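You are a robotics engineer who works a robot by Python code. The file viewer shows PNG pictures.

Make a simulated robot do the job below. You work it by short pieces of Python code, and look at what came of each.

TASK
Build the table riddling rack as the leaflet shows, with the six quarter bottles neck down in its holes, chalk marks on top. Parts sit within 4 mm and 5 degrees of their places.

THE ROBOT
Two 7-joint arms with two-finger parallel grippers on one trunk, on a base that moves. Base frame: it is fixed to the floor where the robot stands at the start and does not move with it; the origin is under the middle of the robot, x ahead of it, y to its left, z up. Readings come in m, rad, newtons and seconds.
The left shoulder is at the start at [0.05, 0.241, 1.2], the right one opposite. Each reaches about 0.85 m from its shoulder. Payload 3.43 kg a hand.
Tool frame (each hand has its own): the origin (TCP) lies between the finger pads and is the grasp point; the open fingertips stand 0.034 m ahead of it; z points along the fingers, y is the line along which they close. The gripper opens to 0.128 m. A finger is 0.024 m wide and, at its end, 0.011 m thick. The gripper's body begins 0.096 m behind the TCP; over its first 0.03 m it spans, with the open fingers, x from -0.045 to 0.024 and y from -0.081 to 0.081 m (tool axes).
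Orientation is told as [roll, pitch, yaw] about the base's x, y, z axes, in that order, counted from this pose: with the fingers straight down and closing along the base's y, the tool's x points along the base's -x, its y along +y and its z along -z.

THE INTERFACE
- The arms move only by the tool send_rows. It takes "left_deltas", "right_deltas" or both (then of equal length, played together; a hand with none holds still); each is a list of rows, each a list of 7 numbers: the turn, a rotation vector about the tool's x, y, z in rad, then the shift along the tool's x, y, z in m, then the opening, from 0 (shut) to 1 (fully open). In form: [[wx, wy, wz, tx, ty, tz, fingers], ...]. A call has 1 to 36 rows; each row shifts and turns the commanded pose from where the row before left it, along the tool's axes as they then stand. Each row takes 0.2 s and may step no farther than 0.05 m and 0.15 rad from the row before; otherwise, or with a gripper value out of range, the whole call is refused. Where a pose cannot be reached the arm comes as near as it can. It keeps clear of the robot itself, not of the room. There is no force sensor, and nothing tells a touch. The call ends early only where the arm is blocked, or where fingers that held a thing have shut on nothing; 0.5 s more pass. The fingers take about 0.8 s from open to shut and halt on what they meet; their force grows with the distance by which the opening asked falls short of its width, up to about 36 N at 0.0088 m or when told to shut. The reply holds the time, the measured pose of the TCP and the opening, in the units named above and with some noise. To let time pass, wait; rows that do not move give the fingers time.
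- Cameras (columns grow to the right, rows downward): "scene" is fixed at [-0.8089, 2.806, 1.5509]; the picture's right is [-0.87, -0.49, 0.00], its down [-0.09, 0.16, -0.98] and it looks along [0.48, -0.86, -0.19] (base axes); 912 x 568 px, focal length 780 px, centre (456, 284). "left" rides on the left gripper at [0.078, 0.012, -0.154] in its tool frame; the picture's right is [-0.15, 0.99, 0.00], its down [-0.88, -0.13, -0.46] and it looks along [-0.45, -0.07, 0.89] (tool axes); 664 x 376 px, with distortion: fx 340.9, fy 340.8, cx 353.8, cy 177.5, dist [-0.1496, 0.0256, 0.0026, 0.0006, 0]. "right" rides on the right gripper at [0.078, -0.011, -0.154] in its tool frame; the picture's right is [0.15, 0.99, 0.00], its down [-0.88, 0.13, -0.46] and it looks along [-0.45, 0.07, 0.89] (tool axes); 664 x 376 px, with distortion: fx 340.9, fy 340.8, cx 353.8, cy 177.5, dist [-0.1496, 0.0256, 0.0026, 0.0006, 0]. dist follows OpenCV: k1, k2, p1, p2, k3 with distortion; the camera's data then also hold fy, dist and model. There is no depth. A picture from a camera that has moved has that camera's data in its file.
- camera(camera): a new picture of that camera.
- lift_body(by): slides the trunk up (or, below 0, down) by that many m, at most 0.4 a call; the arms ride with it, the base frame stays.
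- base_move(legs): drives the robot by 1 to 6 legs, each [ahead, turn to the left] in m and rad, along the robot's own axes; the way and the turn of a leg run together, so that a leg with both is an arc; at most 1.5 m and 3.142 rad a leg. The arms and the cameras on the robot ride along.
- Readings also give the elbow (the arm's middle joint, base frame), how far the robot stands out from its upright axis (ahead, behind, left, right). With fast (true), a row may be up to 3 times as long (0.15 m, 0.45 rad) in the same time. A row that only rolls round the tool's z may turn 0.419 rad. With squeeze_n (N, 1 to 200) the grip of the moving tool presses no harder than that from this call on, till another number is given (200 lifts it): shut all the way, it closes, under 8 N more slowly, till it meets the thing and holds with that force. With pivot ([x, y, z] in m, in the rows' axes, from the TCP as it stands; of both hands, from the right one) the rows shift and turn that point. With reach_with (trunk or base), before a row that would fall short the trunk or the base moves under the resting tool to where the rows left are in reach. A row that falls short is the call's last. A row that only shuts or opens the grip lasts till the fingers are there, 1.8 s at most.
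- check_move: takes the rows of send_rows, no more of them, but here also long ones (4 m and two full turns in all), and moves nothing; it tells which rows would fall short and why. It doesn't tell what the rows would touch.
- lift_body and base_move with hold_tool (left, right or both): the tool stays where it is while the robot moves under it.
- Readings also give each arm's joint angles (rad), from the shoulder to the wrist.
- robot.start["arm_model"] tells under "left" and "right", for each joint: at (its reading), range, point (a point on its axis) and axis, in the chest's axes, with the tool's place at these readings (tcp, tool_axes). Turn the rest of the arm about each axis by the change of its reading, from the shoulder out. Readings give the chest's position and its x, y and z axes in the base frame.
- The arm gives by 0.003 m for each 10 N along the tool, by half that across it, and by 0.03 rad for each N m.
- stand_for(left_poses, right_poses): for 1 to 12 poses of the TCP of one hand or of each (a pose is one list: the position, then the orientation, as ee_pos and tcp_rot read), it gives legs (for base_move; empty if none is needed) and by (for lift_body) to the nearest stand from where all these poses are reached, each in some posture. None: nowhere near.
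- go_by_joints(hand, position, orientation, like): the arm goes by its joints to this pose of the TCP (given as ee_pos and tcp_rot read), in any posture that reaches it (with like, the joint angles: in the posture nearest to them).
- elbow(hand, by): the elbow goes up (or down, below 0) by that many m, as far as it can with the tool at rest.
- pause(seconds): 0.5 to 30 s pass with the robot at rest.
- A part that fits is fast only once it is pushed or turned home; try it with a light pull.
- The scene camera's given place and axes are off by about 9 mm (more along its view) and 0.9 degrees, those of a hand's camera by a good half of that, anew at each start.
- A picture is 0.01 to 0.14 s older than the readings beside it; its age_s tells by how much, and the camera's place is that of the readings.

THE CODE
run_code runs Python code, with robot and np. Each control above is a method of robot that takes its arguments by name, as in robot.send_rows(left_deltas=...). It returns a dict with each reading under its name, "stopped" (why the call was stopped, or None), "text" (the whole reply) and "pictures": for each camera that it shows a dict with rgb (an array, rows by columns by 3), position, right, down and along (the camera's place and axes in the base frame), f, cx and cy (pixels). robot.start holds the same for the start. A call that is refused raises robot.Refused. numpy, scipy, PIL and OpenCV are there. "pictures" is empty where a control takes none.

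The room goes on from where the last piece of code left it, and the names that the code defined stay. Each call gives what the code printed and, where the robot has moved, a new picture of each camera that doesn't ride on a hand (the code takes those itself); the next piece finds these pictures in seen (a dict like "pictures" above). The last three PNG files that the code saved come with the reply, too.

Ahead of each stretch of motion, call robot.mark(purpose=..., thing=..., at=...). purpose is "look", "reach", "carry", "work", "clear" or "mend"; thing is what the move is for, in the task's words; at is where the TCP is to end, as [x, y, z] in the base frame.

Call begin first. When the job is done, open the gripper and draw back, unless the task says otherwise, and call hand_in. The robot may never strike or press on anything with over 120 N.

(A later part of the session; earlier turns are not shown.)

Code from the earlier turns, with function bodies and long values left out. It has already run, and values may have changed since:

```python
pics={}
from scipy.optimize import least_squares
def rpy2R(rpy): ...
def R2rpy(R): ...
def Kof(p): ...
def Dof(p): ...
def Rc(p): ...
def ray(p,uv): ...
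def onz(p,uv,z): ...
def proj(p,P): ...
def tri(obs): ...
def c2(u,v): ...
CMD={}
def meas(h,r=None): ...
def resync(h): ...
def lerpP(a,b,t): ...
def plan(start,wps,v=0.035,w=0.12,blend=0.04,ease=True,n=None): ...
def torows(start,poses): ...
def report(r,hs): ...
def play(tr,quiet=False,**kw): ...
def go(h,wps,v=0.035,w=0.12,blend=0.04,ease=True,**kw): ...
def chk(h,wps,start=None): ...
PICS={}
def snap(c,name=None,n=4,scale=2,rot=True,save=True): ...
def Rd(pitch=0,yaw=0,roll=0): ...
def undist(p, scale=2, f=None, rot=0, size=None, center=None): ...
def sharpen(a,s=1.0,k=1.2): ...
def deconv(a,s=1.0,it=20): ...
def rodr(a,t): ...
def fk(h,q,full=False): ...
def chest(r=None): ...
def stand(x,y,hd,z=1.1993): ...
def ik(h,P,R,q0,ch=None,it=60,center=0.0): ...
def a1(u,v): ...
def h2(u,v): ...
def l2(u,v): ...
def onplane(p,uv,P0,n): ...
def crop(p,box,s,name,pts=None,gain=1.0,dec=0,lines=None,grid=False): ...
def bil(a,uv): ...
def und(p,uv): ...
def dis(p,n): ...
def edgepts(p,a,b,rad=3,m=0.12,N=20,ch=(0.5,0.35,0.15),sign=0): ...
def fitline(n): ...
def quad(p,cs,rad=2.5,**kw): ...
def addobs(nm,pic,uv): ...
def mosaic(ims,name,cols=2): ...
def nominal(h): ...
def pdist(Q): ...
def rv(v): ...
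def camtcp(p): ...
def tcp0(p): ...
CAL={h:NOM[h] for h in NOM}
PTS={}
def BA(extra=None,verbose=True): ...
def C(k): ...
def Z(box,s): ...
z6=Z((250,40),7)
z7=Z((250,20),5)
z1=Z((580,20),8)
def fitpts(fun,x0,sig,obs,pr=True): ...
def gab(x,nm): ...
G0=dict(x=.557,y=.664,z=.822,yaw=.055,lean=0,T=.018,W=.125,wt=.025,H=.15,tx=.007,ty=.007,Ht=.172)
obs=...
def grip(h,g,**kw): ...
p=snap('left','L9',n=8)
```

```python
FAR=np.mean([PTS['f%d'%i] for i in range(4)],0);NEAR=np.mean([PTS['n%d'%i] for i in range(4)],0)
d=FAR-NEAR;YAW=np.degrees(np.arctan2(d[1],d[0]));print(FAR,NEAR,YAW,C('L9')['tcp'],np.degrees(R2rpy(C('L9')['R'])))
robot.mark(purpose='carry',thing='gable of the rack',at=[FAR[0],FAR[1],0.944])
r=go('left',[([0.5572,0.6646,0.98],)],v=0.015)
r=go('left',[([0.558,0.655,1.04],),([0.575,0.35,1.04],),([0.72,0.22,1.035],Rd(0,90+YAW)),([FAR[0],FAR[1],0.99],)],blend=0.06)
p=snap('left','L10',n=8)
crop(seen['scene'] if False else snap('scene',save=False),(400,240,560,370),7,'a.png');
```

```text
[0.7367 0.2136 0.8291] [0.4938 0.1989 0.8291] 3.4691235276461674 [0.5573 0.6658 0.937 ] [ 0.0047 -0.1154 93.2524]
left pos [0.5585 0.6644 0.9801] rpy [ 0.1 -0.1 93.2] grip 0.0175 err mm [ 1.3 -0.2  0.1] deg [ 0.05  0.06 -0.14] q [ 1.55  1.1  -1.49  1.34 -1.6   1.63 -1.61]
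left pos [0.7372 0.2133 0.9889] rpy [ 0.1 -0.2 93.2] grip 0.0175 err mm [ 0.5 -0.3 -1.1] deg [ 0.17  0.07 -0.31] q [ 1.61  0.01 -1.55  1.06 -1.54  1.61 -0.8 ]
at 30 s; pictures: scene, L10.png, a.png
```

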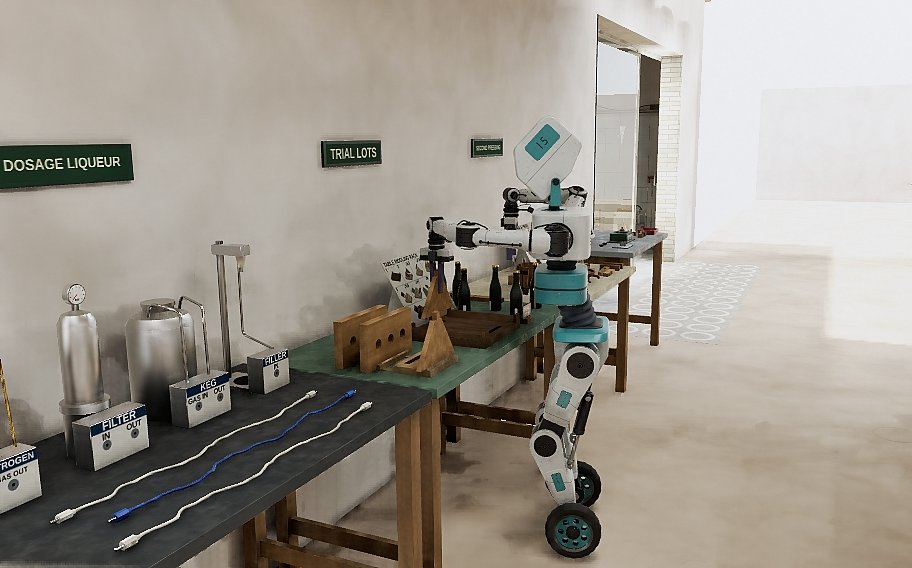

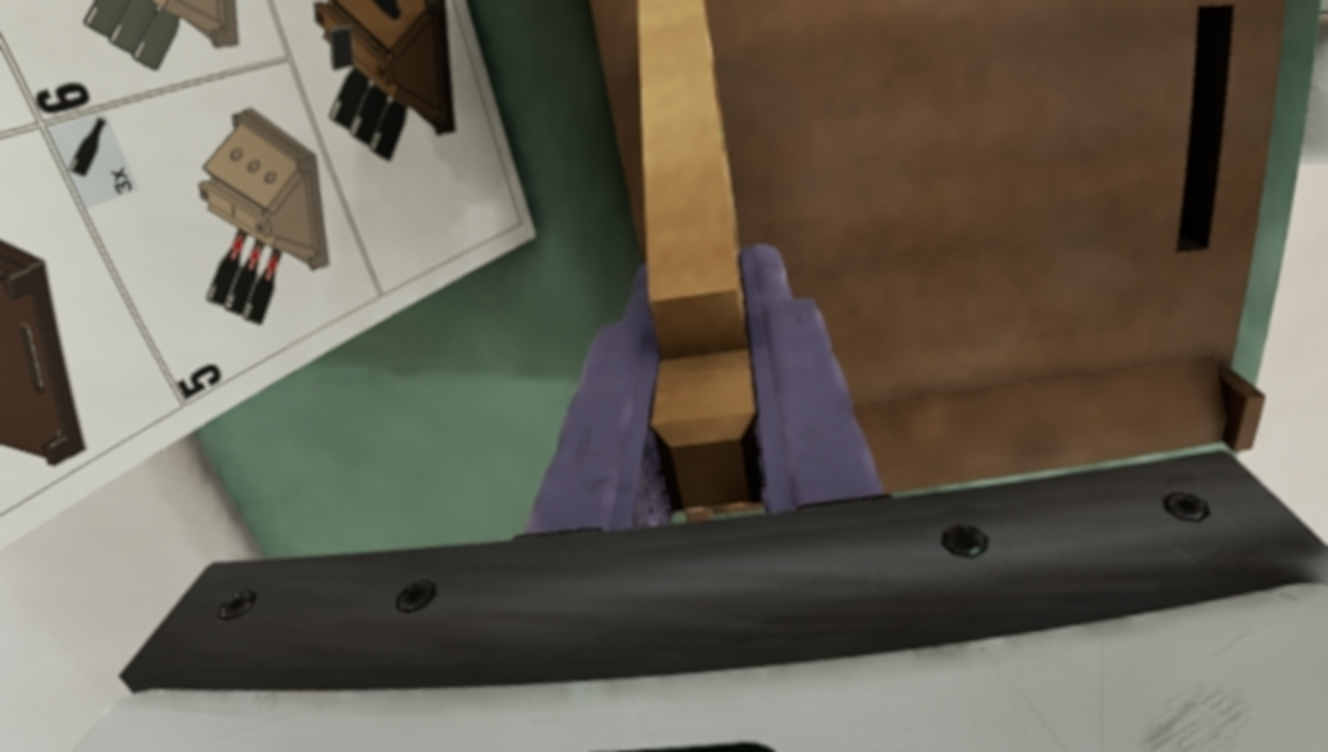

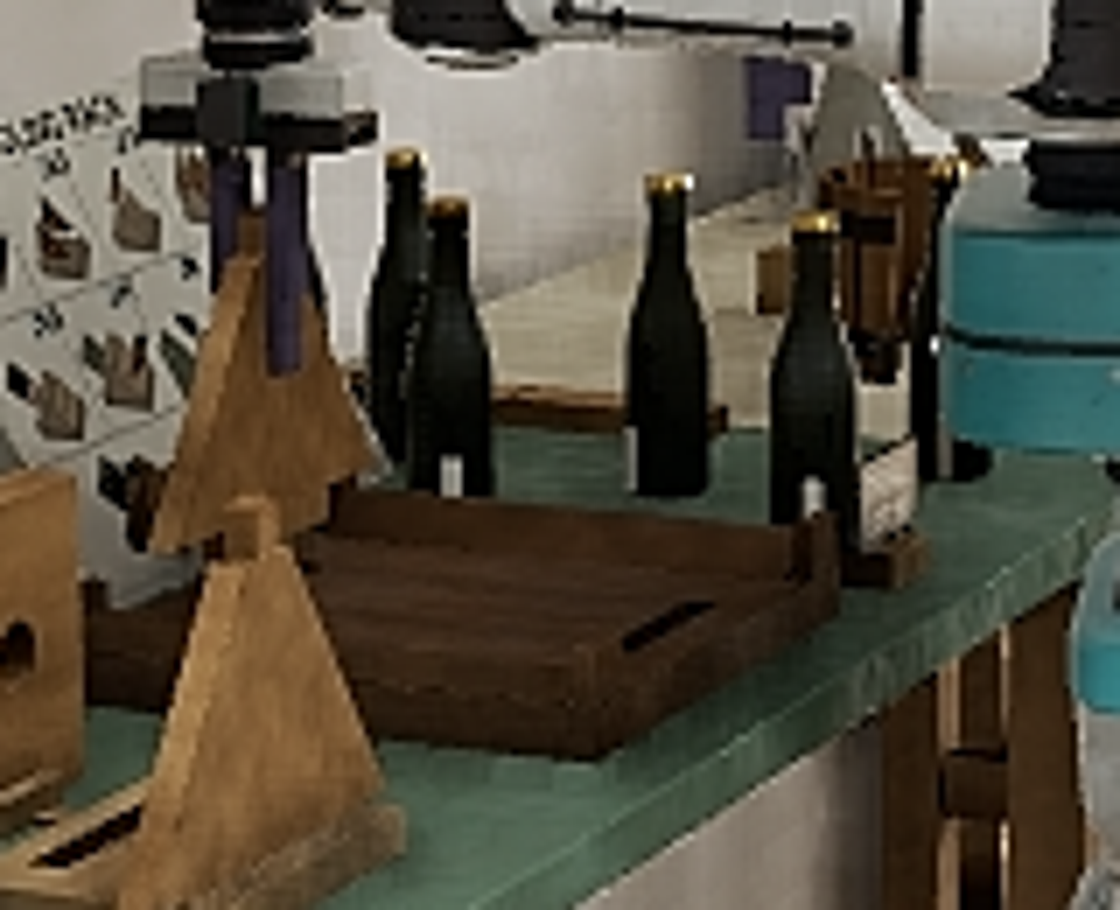

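```python
z8=Z((250,0),4)
def autoslot(k,s):
    c=C(k);cs=proj(c,[PTS[s+str(i)] for i in range(4)]);q=quad(c,cs,rad=2.0)
    for i in range(4): addobs(s+str(i),k,q[i])
    print((q-cs).round(2).tolist())
autoslot('L10','n')
for k,uv in (('L4',h2(513,264)),('L5',h2(203,268)),('L10',h2(536,236)),('L3',h2(934,4))): addobs('leafBL',k,uv)
for k,uv in (('L6',h2(924,461)),('L7',h2(1004,397))): pass
for k,nm,uv in obs: addobs('g2'+str(nm),k,uv)
o8=[('L8',('s',1,-1),z8(298,604)),('L8',('s',-1,-1),z8(464,579)),('L8',('t',1,-1),z8(341,896)),('L8',('t',-1,-1),z8(478,876)),('L8',('t',-1,1),z8(494,1005)),('L8',('t',1,1),z8(361,1022))]
for k,nm,uv in o8: addobs('g2'+str(nm),k,uv)
BA()
G2=fitpts(gab,G0,dict(lean=.01),obs+o8)
FAR=np.mean([PTS['f%d'%i] for i in range(4)],0);NEAR=np.mean([PTS['n%d'%i] for i in range(4)],0)
for k in ('L8','L9'):
    c=C(k);off=c['R'].T@(np.array([G2['x'],G2['y'],G2['z']])-c['tcp']);print(k,off)
c=C('L10');print(c['tcp'],c['tcp']+c['R']@[0,0,0.14],FAR,NEAR)
```

```text
[[-0.93, 0.8], [-0.86, 0.76], [-0.93, 0.35], [-0.75, 0.67]]
finger left [-0.1 -0.   0.2 -0.4 -0.1  0.1 -0.1  0.5]
finger right [ 0.2  0.1 -0.1 -0.1 -0.3 -0.1  0.2  0.2]
L0 4 rms 0.3 worst n3 0.7 dpose [ 0.1 -0.2  0.2] [-0.02 -0.02 -0.02]
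L1 10 rms 0.17 worst f0 0.5 dpose [ 0.1  0.6 -0.2] [0.05 0.03 0.01]
L10 5 rms 0.11 worst leafBL 0.2 dpose [-0.4 -0.3  0.1] [-0.01  0.03  0.03]
L3 1 rms 0.13 worst leafBL 0.2 dpose [-0.1 -0.1 -0.2] [-0.01  0.02  0.  ]
L4 9 rms 0.08 worst leafBL 0.2 dpose [ 0.5 -0.5 -0.2] [-0.02 -0.02  0.02]
L5 9 rms 0.1 worst f0 0.2 dpose [0.1 0.5 0.4] [ 0.01 -0.05 -0.01]
L6 9 rms 0.61 worst g2('t', 1, -1) 1.1 dpose [ 0.4 -0.   0. ] [0.01 0.01 0.  ]
L7 7 rms 0.38 worst g2('t', -1, 1) 0.9 dpose [-0.1  0.8  0.1] [-0.01 -0.02 -0.02]
L8 6 rms 0.37 worst g2('t', -1, 1) 0.9 dpose [-0.3 -0.7 -0.1] [ 0.02 -0.    0.  ]
R1 2 rms 0.27 worst n3 0.4 dpose [-0.1 -0.  -0.1] [-0.01  0.01  0.01]
mount [-4.3 -0.2 -2.   6.  -7.6 -2.2 -0.5  1.   4.4  3.   2.3 -4.2 -0.2  0.8 -0.3] 
sd [0.6 0.4 0.9 1.6 1.4 1.3 0.9 0.6 1.1 4.3 2.6 2.  0.1 0.3 0.7]
{'x': (0.558, 0.0003), 'y': (0.6651, 0.0003), 'z': (0.8216, 0.0007), 'yaw': (0.0602, 0.0022), 'lean': (-0.0049, 0.0018), 'T': (0.0176, 0.0003), 'W': (0.1255, 0.0003), 'wt': (0.0231, 0.0005), 'H': (0.1423, 0.0013), 'tx': (0.0064, 0.0001), 'ty': (0.0073, 0.0001), 'Ht': (0.1719, 0.0006)}
[[0.1, 0.3], [-0.4, 0.5], [0.6, 0.1], [0.2, -0.1], [-0.4, -0.2], [-0.0, 1.1], [-1.1, 1.1], [-1.1, -0.6], [1.0, -0.6], [0.1, 0.1], [-0.8, 0.2], [0.5, -0.2], [0.4, -0.8], [-0.0, 0.1], [-0.2, 0.0], [-0.9, -0.1], [0.2, 0.3], [-0.4, 0.4], [-0.1, -0.5], [0.1, 0.1], [1.2, 0.3], [-2.1, -0.4], [-0.2, -0.0], [1.0, 0.1], [0.1, -0.1]]
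L8 [ 0.0003 -0.0015  0.1152]
L9 [ 0.0009 -0.0006  0.1154]
[0.7362 0.2134 0.989 ] [0.7359 0.2138 0.849 ] [0.7373 0.2137 0.8297] [0.4939 0.1989 0.8296]
at 30 s; pictures: none, as the robot has not moved
```

```python
def here(h):
    p=robot.camera(camera=h)['pictures'][h];p=dict(p,cam=h);p['tcp'],p['R']=meas(h);t,R=tcp0(p);return t,R
P=CMD['left'][0]+[0.001,0.0004,0]
r=go('left',[([P[0],P[1],0.982],Rd(0,93.6)),([P[0],P[1],0.964],)],v=0.006,blend=0.003)
print(here('left')[0])
```

```text
left pos [0.7366 0.2139 0.9627] rpy [ 0.1 -0.1 93.7] grip 0.0175 err mm [-1.1 -0.1 -1.3] deg [0.11 0.12 0.14] q [ 1.57  0.01 -1.57  1.06 -1.57  1.57 -0.78]
[0.7364 0.2139 0.9627]
at 32 s; pictures: scene
```

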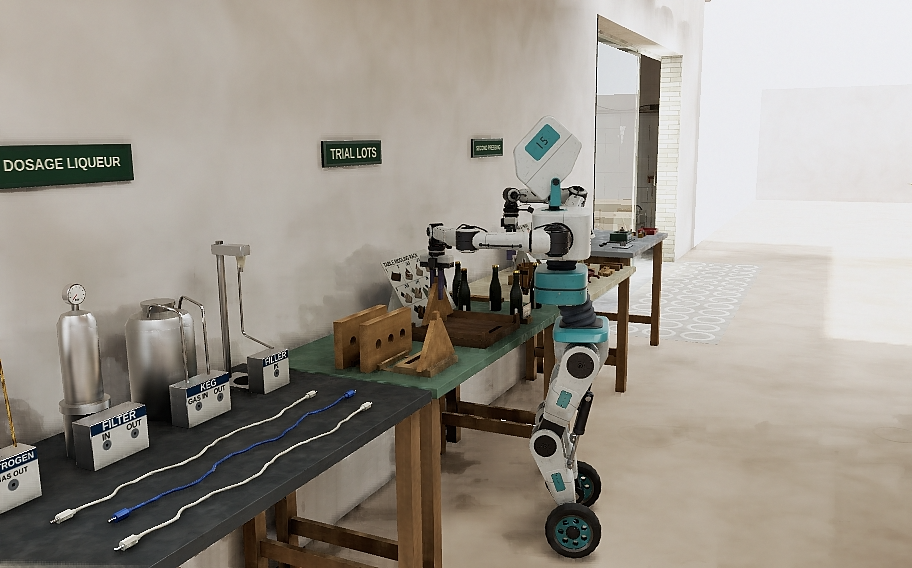

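```python
robot.mark(purpose='work',thing='gable of the rack',at=[P[0],P[1],0.945])
r=go('left',[([P[0],P[1],0.952],)],v=0.005)
if r['left_ee_pos'][2]<0.954: r=go('left',[([P[0],P[1],0.941],)],v=0.005)
print(here('left')[0])
p=snap('left','L11',n=4)
```

```text
left pos [0.7372 0.213  0.9507] rpy [ 0.1 -0.2 93.7] grip 0.0175 err mm [-0.5 -1.  -1.3] deg [0.22 0.13 0.14] q [ 1.56  0.01 -1.58  1.06 -1.58  1.56 -0.79]
left pos [0.737  0.2143 0.9421] rpy [ 0.1 -0.2 93.6] grip 0.0175 err mm [-0.7  0.3  1.1] deg [ 0.16  0.13 -0.04] q [ 1.54  0.01 -1.59  1.06 -1.59  1.54 -0.79]
[0.7365 0.2146 0.9424]
at 34 s; pictures: scene, L11.png
```

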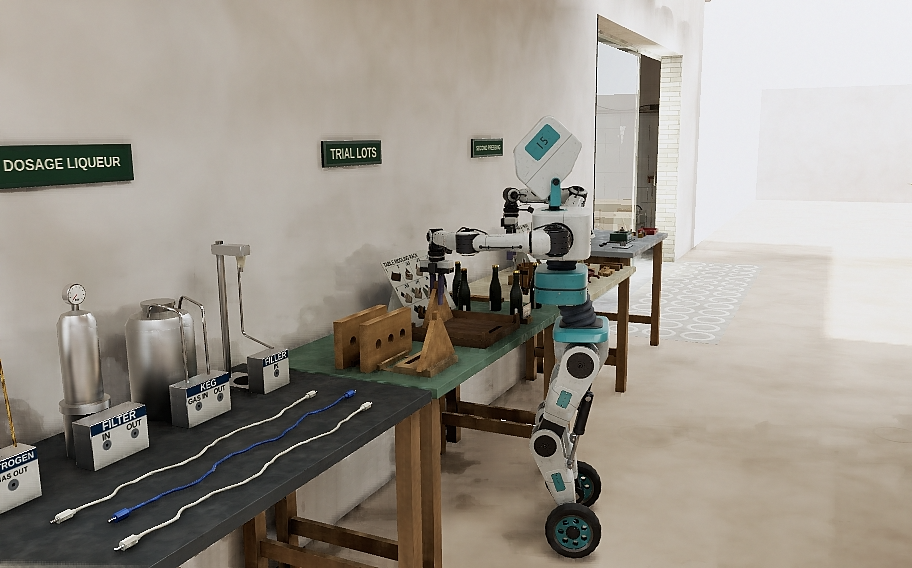

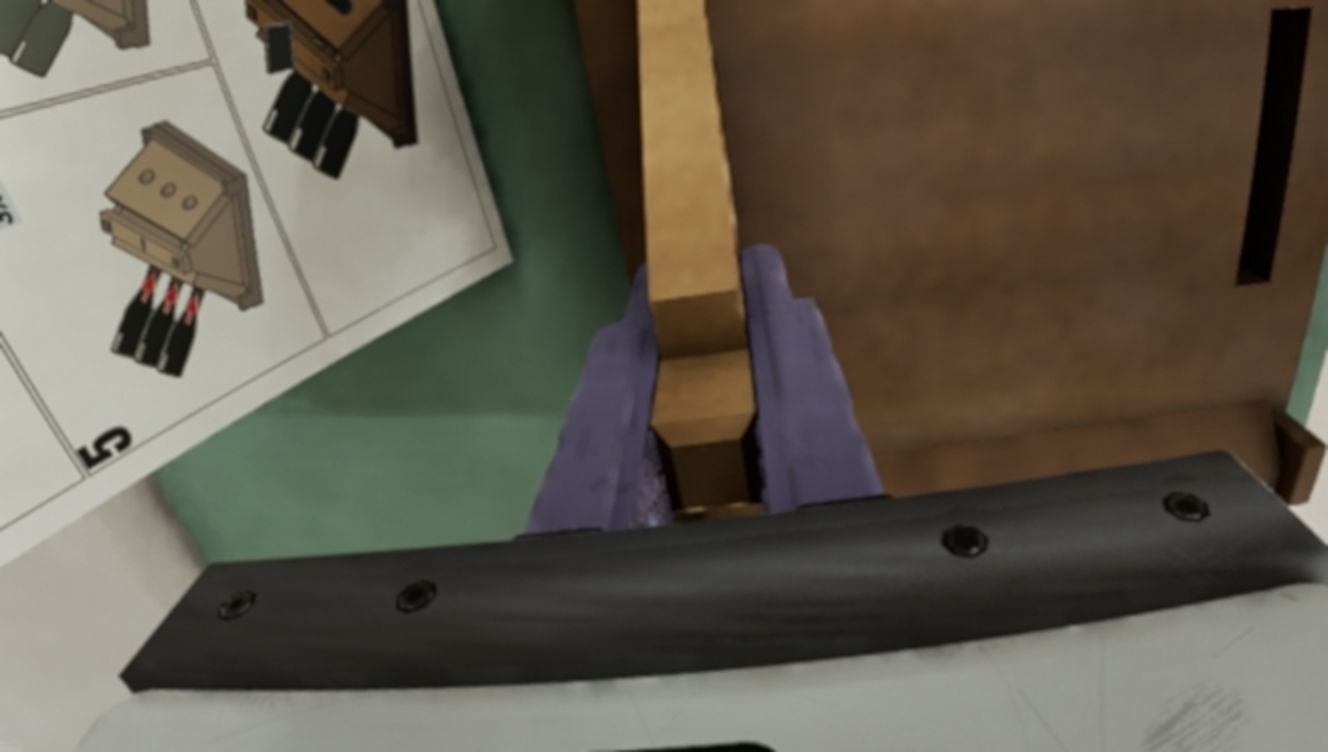

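```python
r=go('left',[([P[0],P[1],0.933],)],v=0.004)
print(here('left')[0]);p=snap('left','L12',n=4,save=False)
r=go('left',[([P[0],P[1],0.9465],)],v=0.005)
print(here('left')[0]);p=snap('left','L13',n=4,save=False)
for k in ('L11','L12','L13'):
    c=C(k);cs=proj(c,[PTS['n'+str(i)] for i in range(4)]);q=quad(c,cs,rad=2.0);print(k,q.mean(0),(q-cs).mean(0))
mosaic([crop(PICS[k],(280,100,420,280),4,None,dec=15,gain=1.2) for k in('L11','L12','L13')],'a.png',3)
```

```text
left pos [0.7371 0.2143 0.942 ] rpy [ 0.1 -0.2 93.6] grip 0.0175 err mm [-0.6  0.3  9. ] deg [ 0.16  0.13 -0.04] q [ 1.54  0.01 -1.59  1.05 -1.59  1.54 -0.8 ]
[0.7366 0.2146 0.9423]
left pos [0.7371 0.2135 0.946 ] rpy [ 0.1 -0.5 93.7] grip 0.0175 err mm [-0.6 -0.5 -0.5] deg [0.51 0.15 0.08] q [ 1.55  0.   -1.59  1.05 -1.59  1.55 -0.79]
[0.7371 0.2144 0.9459]
L11 [635.5058  72.746 ] [ 0.3177 -0.1245]
L12 [635.4607  72.7912] [ 0.1574 -0.127 ]
L13 [633.06   72.392] [0.3572 0.5017]
at 37 s; pictures: scene, a.png
```

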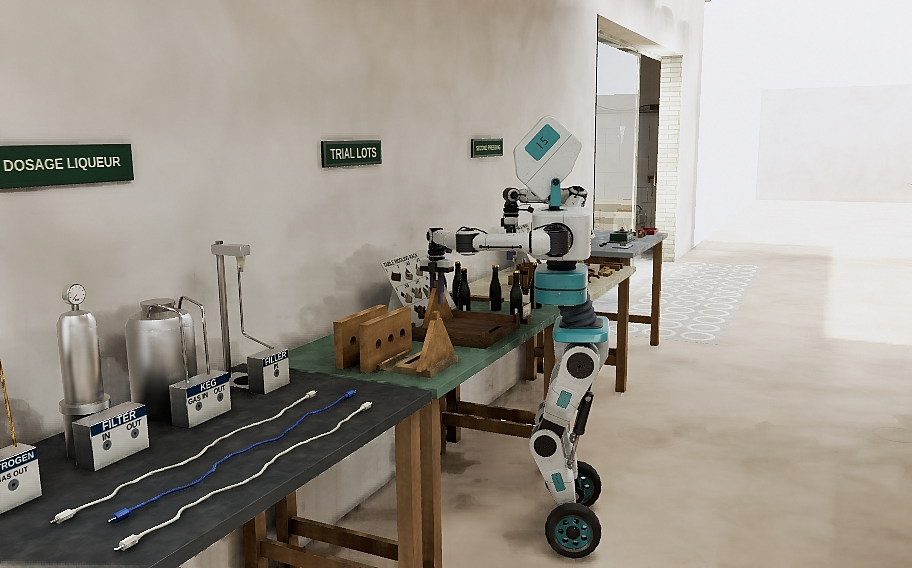

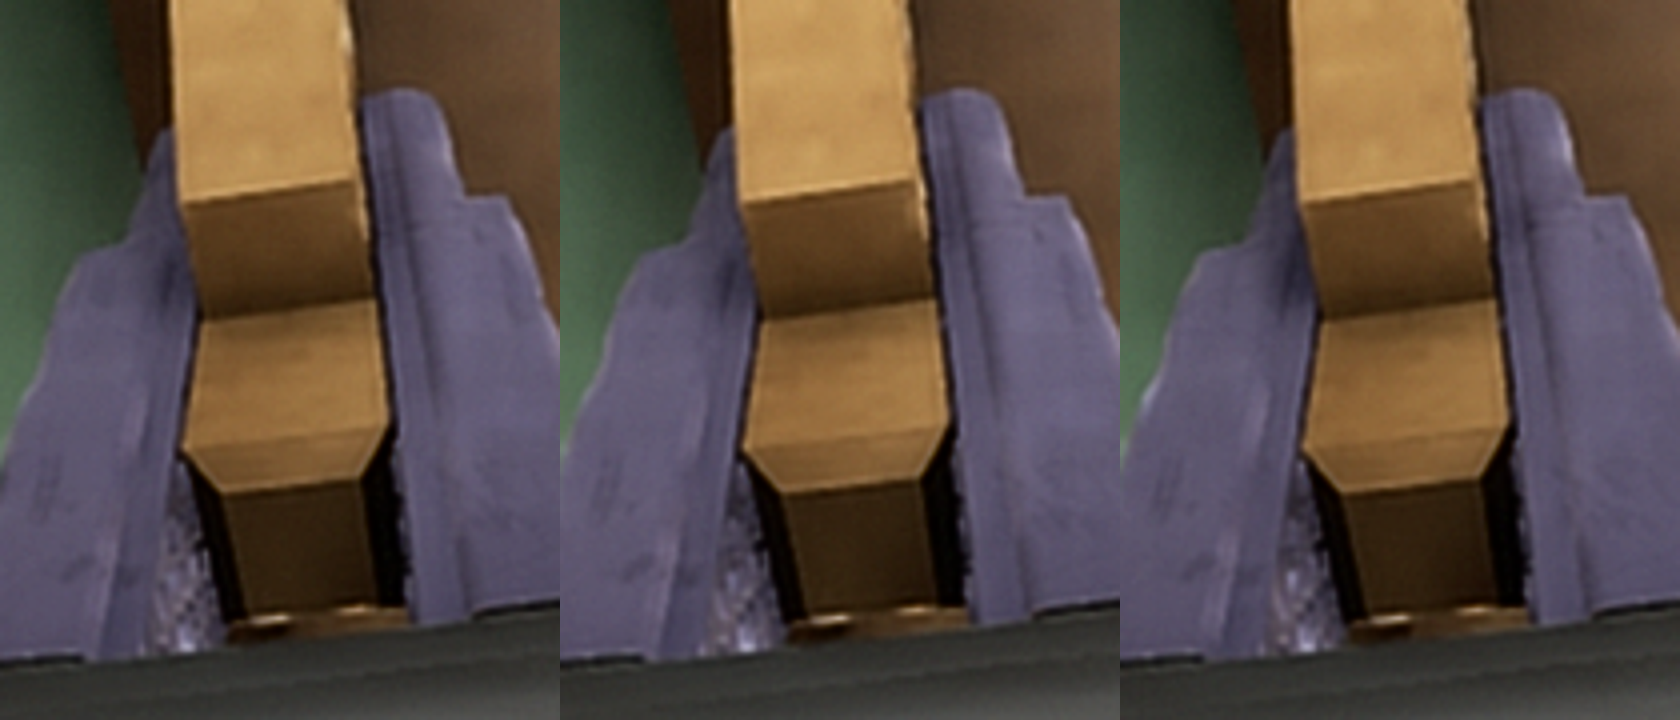

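```python
r=go('left',[([P[0],P[1],0.937],)],v=0.006)
robot.mark(purpose='clear',thing='gable of the rack',at=[P[0],P[1],1.06])
r=grip('left',0.45)
r=go('left',[([P[0],P[1],1.05],),([0.70,0.225,1.065],)],blend=0.02)
p=snap('left','L14',n=6)
z9=Z((500,80),7)
mosaic([crop(PICS['L8'],(500,80,620,250),7,None,dec=15,gain=1.2),crop(PICS['L7'],(420,50,520,170),9,None,dec=15,gain=1.2)],'a.png',2)
```

```text
left pos [0.7379 0.215  0.9417] rpy [ 0.2  0.  93.7] grip 0.0175 err mm [0.2 1.  4.7] deg [-0.01  0.23  0.14] q [ 1.54  0.   -1.59  1.04 -1.59  1.54 -0.8 ]
left pos [0.7386 0.2146 0.9365] rpy [ 0.2  0.  93.7] grip 0.0579 err mm [ 0.9  0.6 -0.5] deg [-0.01  0.23  0.14] q [ 1.53  0.   -1.6   1.04 -1.59  1.53 -0.8 ]
left pos [0.6997 0.2265 1.0653] rpy [ 0.2  0.  93.7] grip 0.0579 err mm [-0.3  1.5  0.3] deg [-0.01  0.17  0.14] q [ 1.73  0.12 -1.47  1.25 -1.46  1.74 -0.69]
at 40 s; pictures: scene, L14.png, a.png
```

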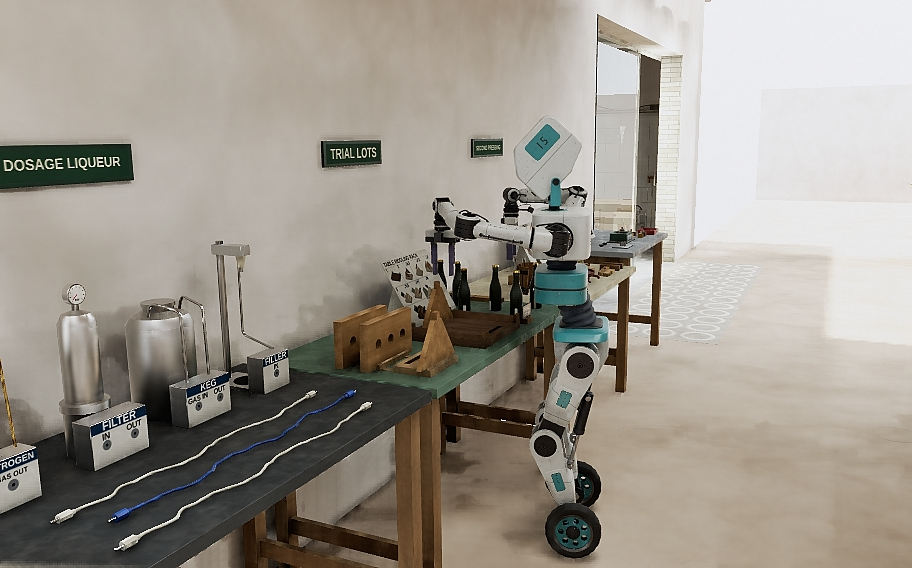

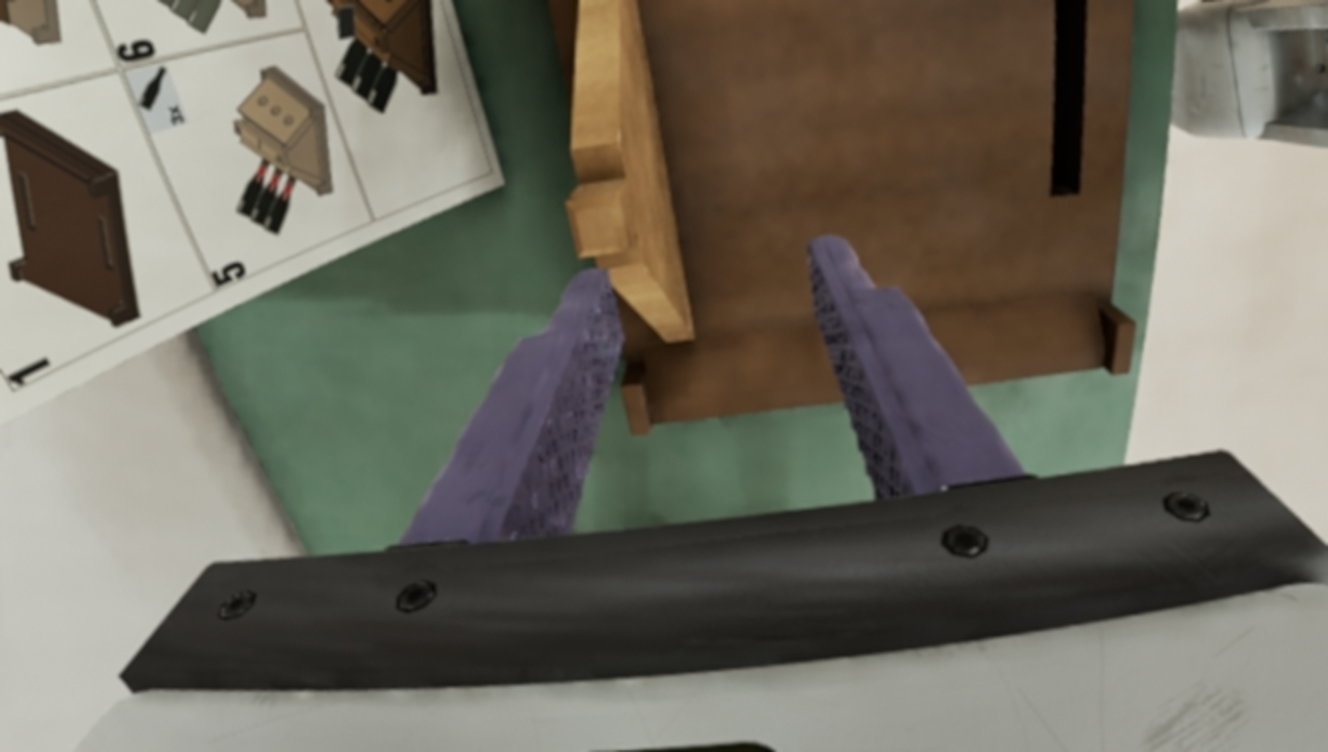

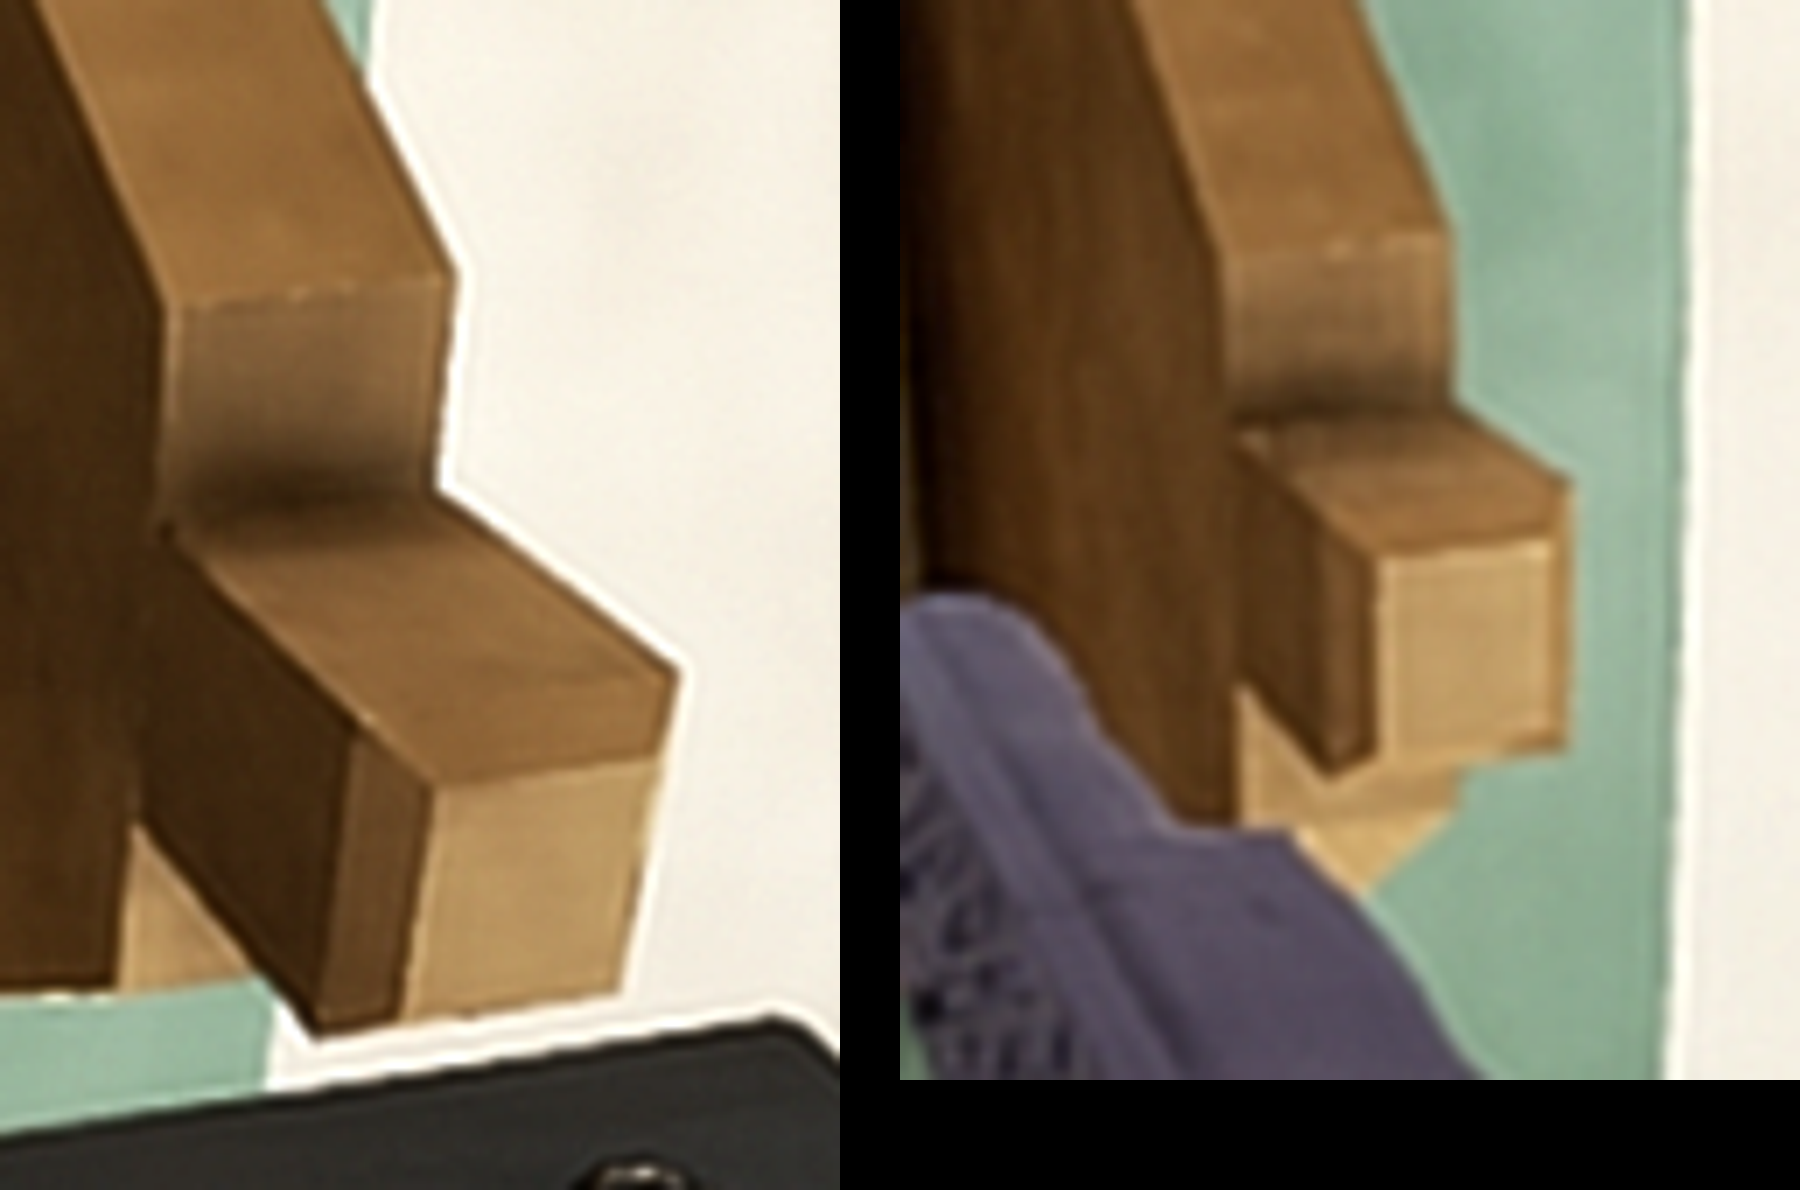

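```python
z10=lambda u,v:Z((420,50),9)(u-900,v)
ob1=[('L6',('e',1,-1),z6(875,88)),('L6',('e',-1,-1),z6(975,68)),('L6',('e',1,1),z6(1032,1248)),('L6',('t',1,-1),z6(1088,1128)),('L6',('t',-1,-1),z6(1186,1116)),('L6',('t',1,1),z6(1099,1229)),
('L1',('e',-1,-1),z1(386,228)),('L1',('e',1,-1),z1(377,324)),
('L8',('s',1,-1),z9(163,306)),('L8',('s',-1,-1),z9(459,272)),('L8',('t',1,-1),z9(436,791)),('L8',('t',-1,-1),z9(662,757)),('L8',('t',-1,1),z9(618,992)),('L8',('t',1,1),z9(403,1023)),
('L7',('s',1,-1),z10(1220,263)),('L7',('s',-1,-1),z10(1454,229)),('L7',('t',1,-1),z10(1378,560)),('L7',('t',-1,-1),z10(1552,537)),('L7',('t',-1,1),z10(1543,735)),('L7',('t',1,1),z10(1375,754))]
for k,nm,uv in ob1: addobs('g1'+str(nm),k,uv)
G1=fitpts(gab,dict(G2,x=.478,y=.66),dict(lean=.01),ob1)
dx=G1['x']+G1['lean']*0.115-G2['x']-G2['lean']*0.115;dy=G1['y']-G2['y'];print(dx,dy)
g=np.array([0.5575+dx,0.6644+dy,0.935])
robot.mark(purpose='reach',thing='gable of the rack',at=list(g))
r=go('left',[([0.52,0.58,1.07],),([g[0],g[1],1.04],Rd(0,93.4)),(g,None,0.35)],blend=0.03)
p=snap('left','L15',n=8,save=False)
mosaic([crop(PICS[k],(250,0,470,280),4,None,dec=15,gain=1.2) for k in('L8','L15')],'a.png')
```

```text
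{'x': (0.4778, 0.0004), 'y': (0.6588, 0.0002), 'z': (0.8232, 0.0008), 'yaw': (0.0609, 0.0032), 'lean': (-0.004, 0.0026), 'T': (0.0181, 0.0003), 'W': (0.1247, 0.0004), 'wt': (0.0233, 0.0002), 'H': (0.1445, 0.0008), 'tx': (0.0062, 0.0001), 'ty': (0.0072, 0.0001), 'Ht': (0.1724, 0.0008)}
[[-0.2, -0.6], [-0.2, -0.0], [-0.0, -0.3], [0.1, 1.4], [-0.6, 1.2], [-0.0, -0.1], [0.4, -0.2], [0.1, -0.1], [-0.2, 0.6], [-0.3, 0.3], [-0.2, 0.0], [-0.3, 0.0], [-0.6, 0.1], [-0.7, 0.6], [0.5, -1.2], [0.6, -0.6], [0.6, -0.6], [0.8, -0.5], [1.6, -0.8], [1.2, -0.4]]
-0.08007418950046208 -0.006317737822130631
left pos [0.4755 0.6555 0.9343] rpy [ 0.  -0.2 93.6] grip 0.046 err mm [-1.9 -2.6 -0.7] deg [0.23 0.01 0.16] q [ 1.45  1.37 -1.53  1.65 -1.6   1.5  -1.56]
at 45 s; pictures: scene, a.png
```

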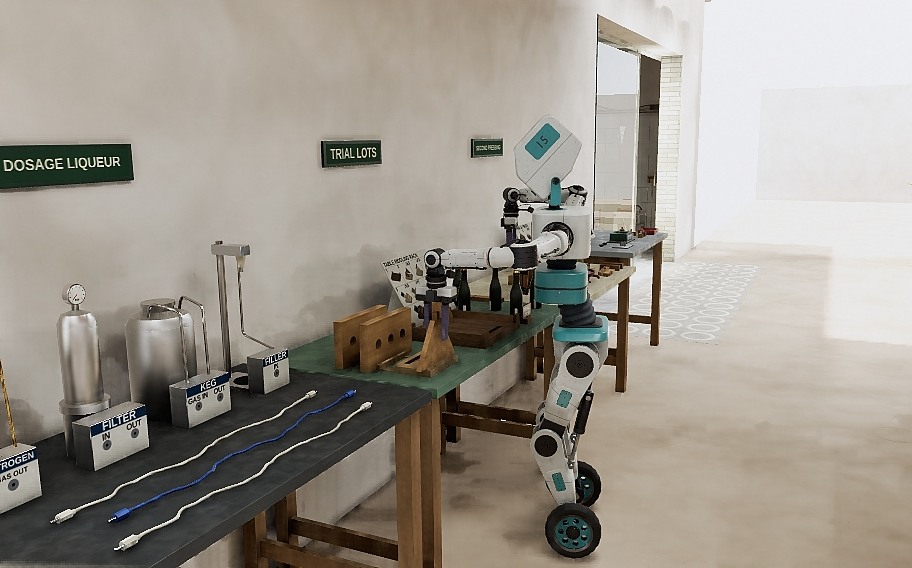

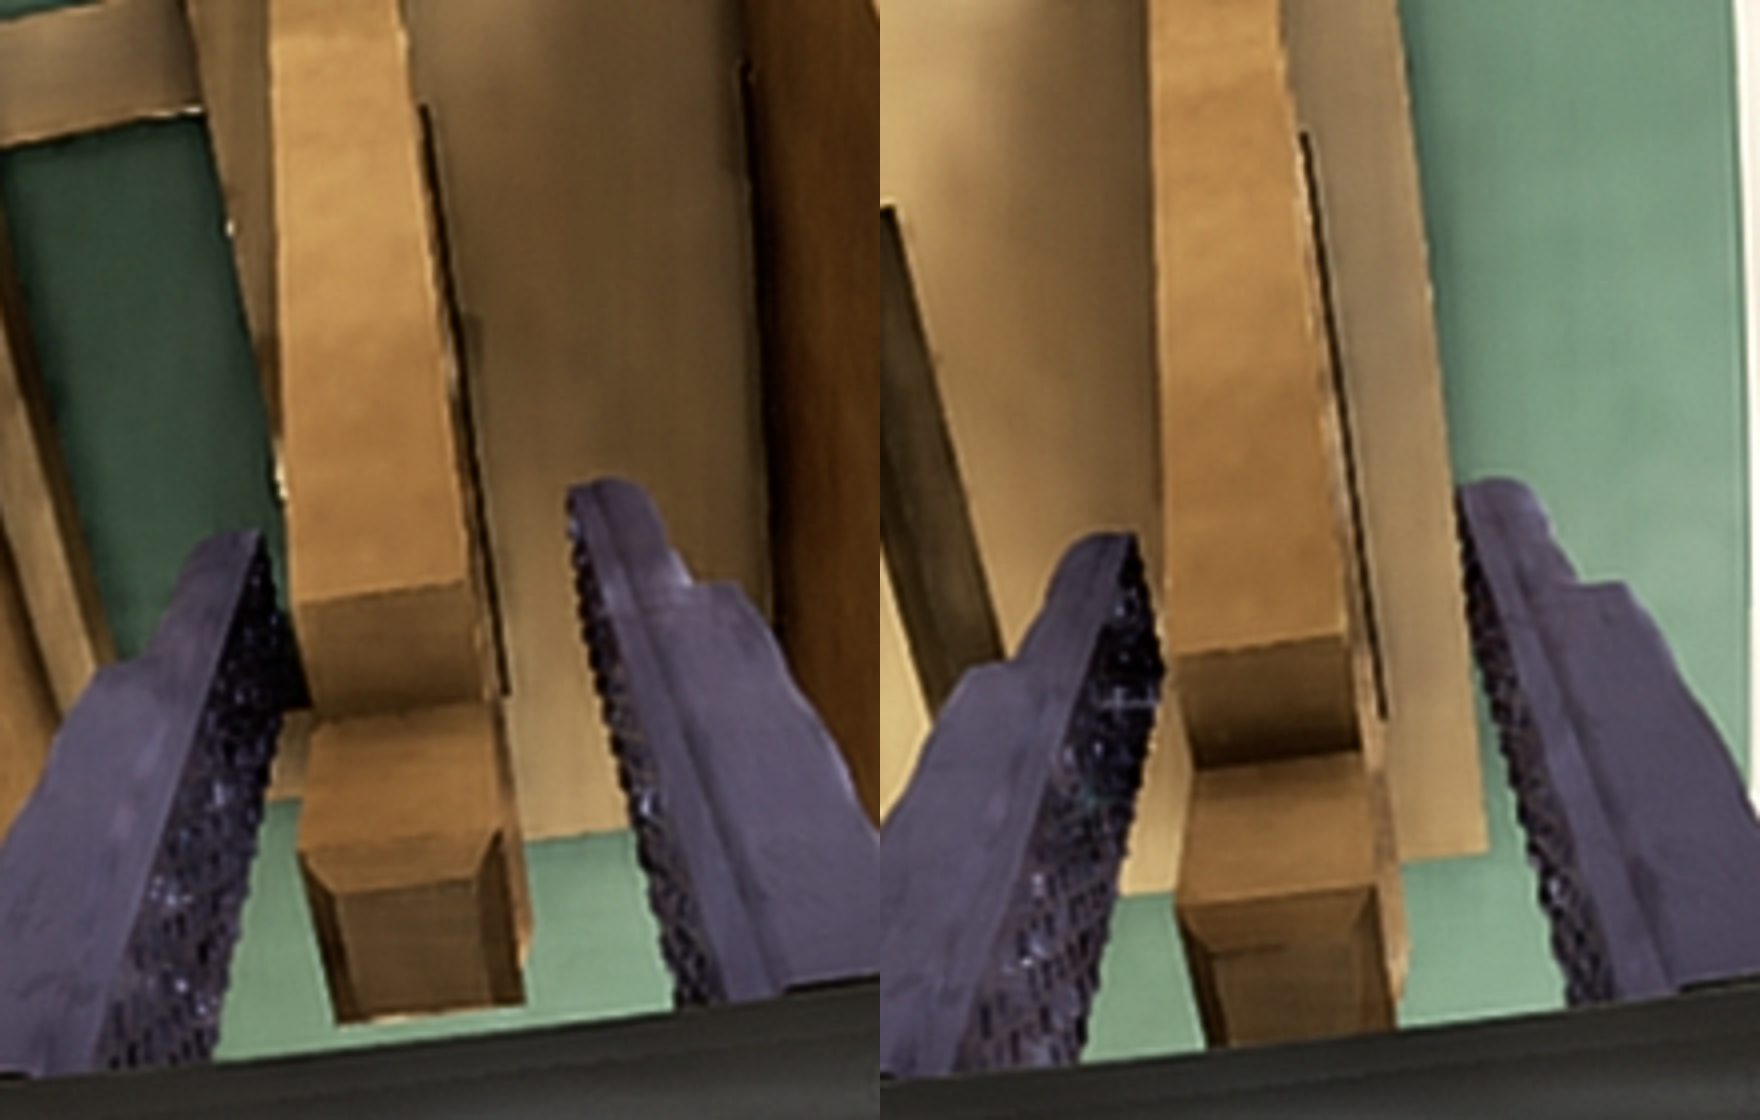

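```python
r=grip('left',0)
p=snap('left','L16',n=8,save=False)
mosaic([crop(PICS[k],(250,0,470,280),4,None,dec=15,gain=1.2) for k in('L9','L16')],'a.png')
c=C('L16');off1=c['R'].T@(np.array([G1['x'],G1['y'],G1['z']])-c['tcp']);print(off1,c['tcp'])
def toolcam(h):
    p=dict(pics[h]);m=CAL[h];p.update(position=m[0],right=m[1][:,0],down=m[1][:,1],along=m[1][:,2]);return p
tc=toolcam('left')
for k,a,b in (('L9',z8(303,603),z8(470,580)),('L16',z8(303,655),z8(472,632))):
    e,gm=edgepts(PICS[k],np.array(a),np.array(b),4);zz=C(k)['tcp'][2]-0.966
    print(k,np.mean([onz(tc,u,zz) for u in e],0))
```

```text
left pos [0.4758 0.6555 0.9345] rpy [-0.1 -0.2 93.6] grip 0.0178 err mm [-1.6 -2.6 -0.5] deg [ 0.24 -0.1   0.16] q [ 1.45  1.37 -1.52  1.66 -1.6   1.5  -1.56]
[-0.0023 -0.0015  0.1119] [0.4763 0.6559 0.9352]
L9 [ 0.024  -0.0002 -0.029 ]
L16 [ 0.0192 -0.0008 -0.0308]
at 45 s; pictures: scene, a.png
```

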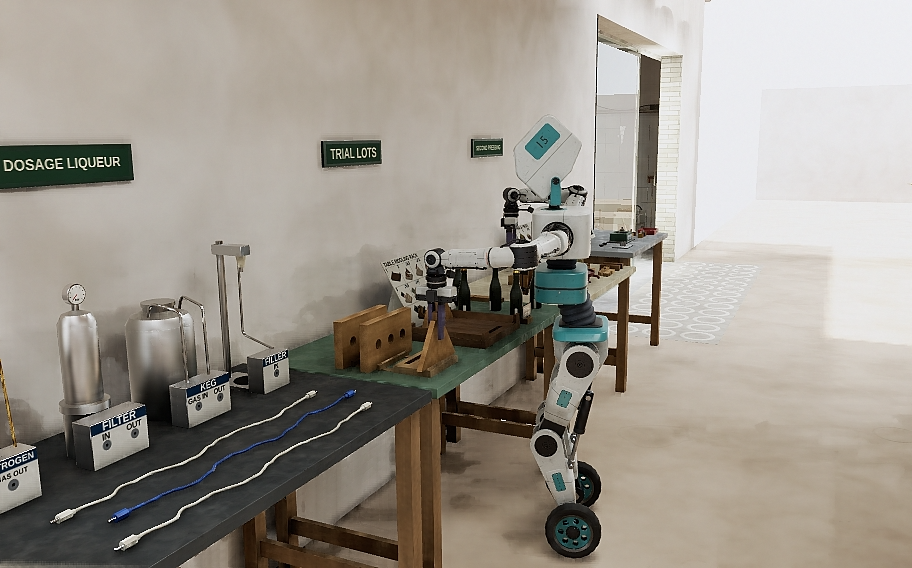

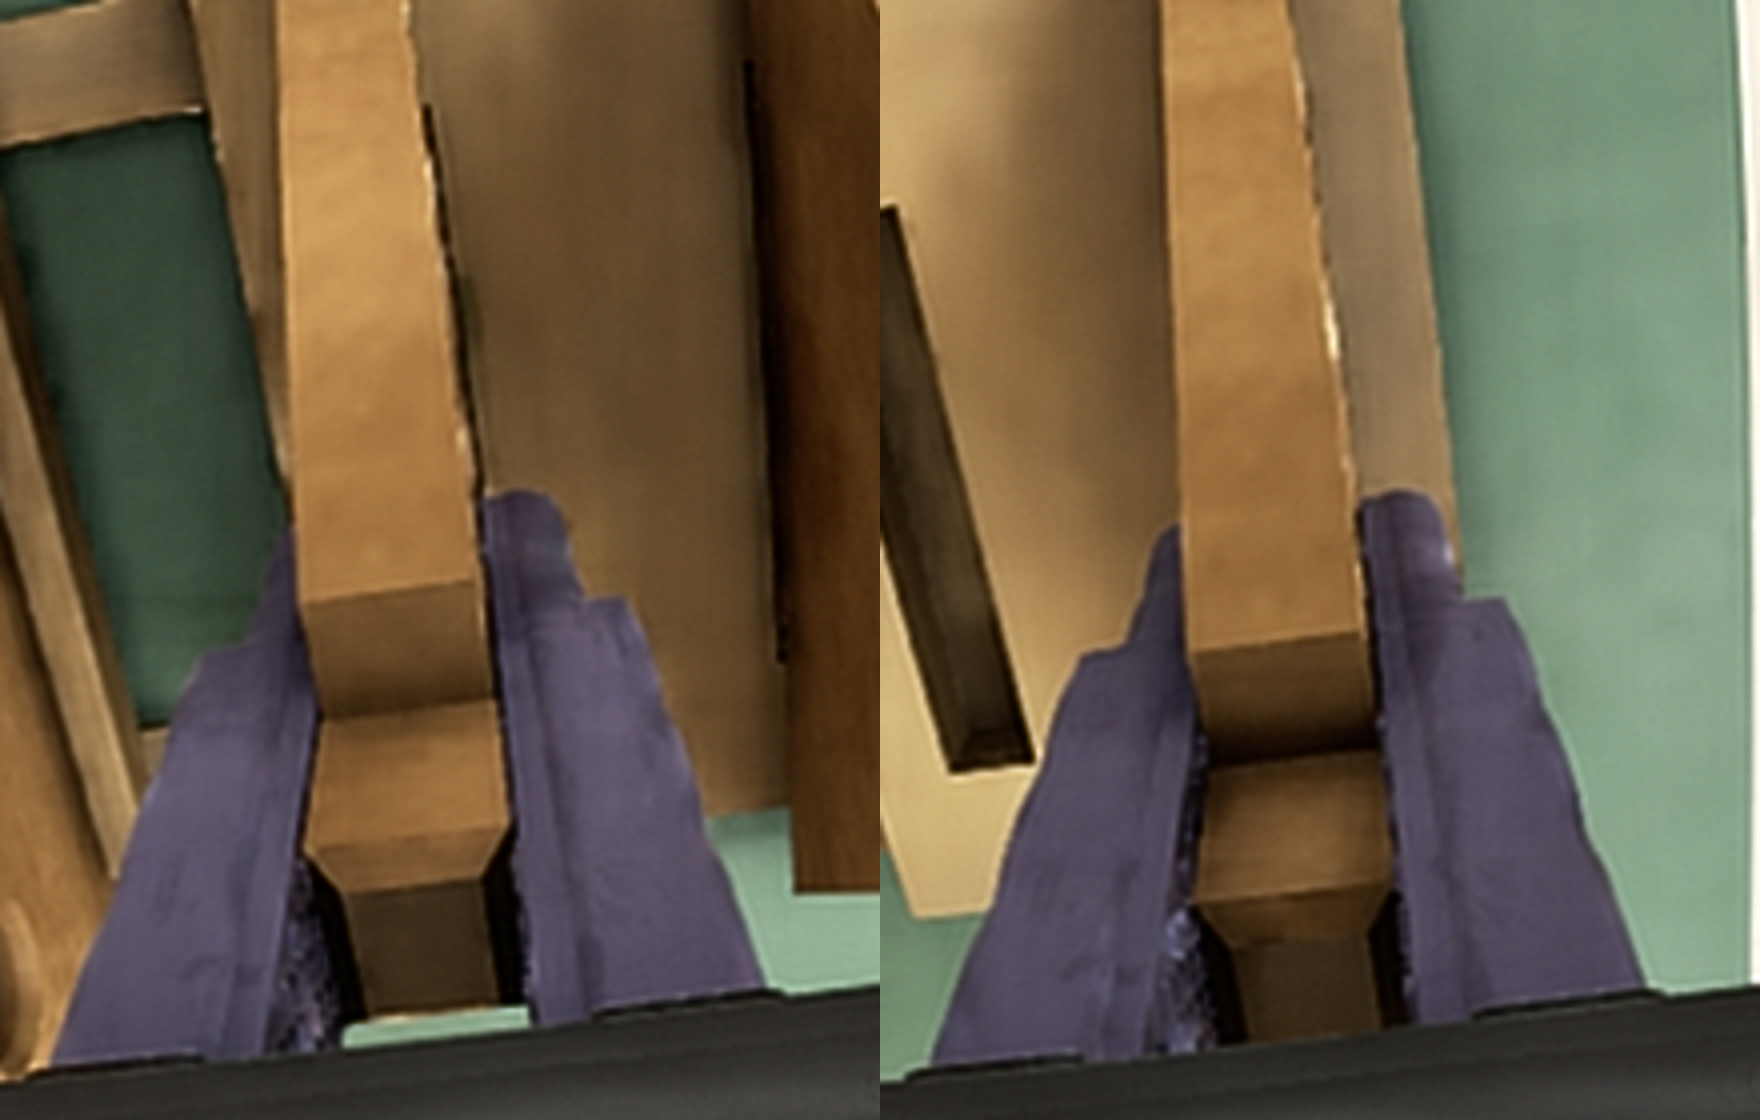

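```python
T=NEAR+Rd(0,93.5)@[0.0035,0,0]
robot.mark(purpose='carry',thing='gable of the rack',at=[T[0],T[1],0.94])
g=CMD['left'][0]
tr=plan(CMD['left'],[([g[0],g[1],0.97],)],v=0.012,ease=False)
tr+=plan(tr[-1],[([g[0],g[1]-0.005,1.035],),([T[0],T[1]+0.01,1.035],Rd(0,93.5)),([T[0],T[1],0.982],)],blend=0.05)
r=play({'left':tr})
p=snap('left','L17',n=6)
t,R=here('left');print(t,t+R@[-0.0035,0,0.14],NEAR)
```

```text
left pos [0.4909 0.1928 0.9823] rpy [ 0.  -0.2 93.6] grip 0.0178 err mm [-3.2 -2.6  0.3] deg [0.23 0.01 0.06] q [ 1.65  0.35 -1.58  2.19 -1.49  1.55 -0.  ]
[0.4915 0.1933 0.9819] [0.4913 0.1974 0.8419] [0.4939 0.1989 0.8296]
at 50 s; pictures: scene, L17.png
```

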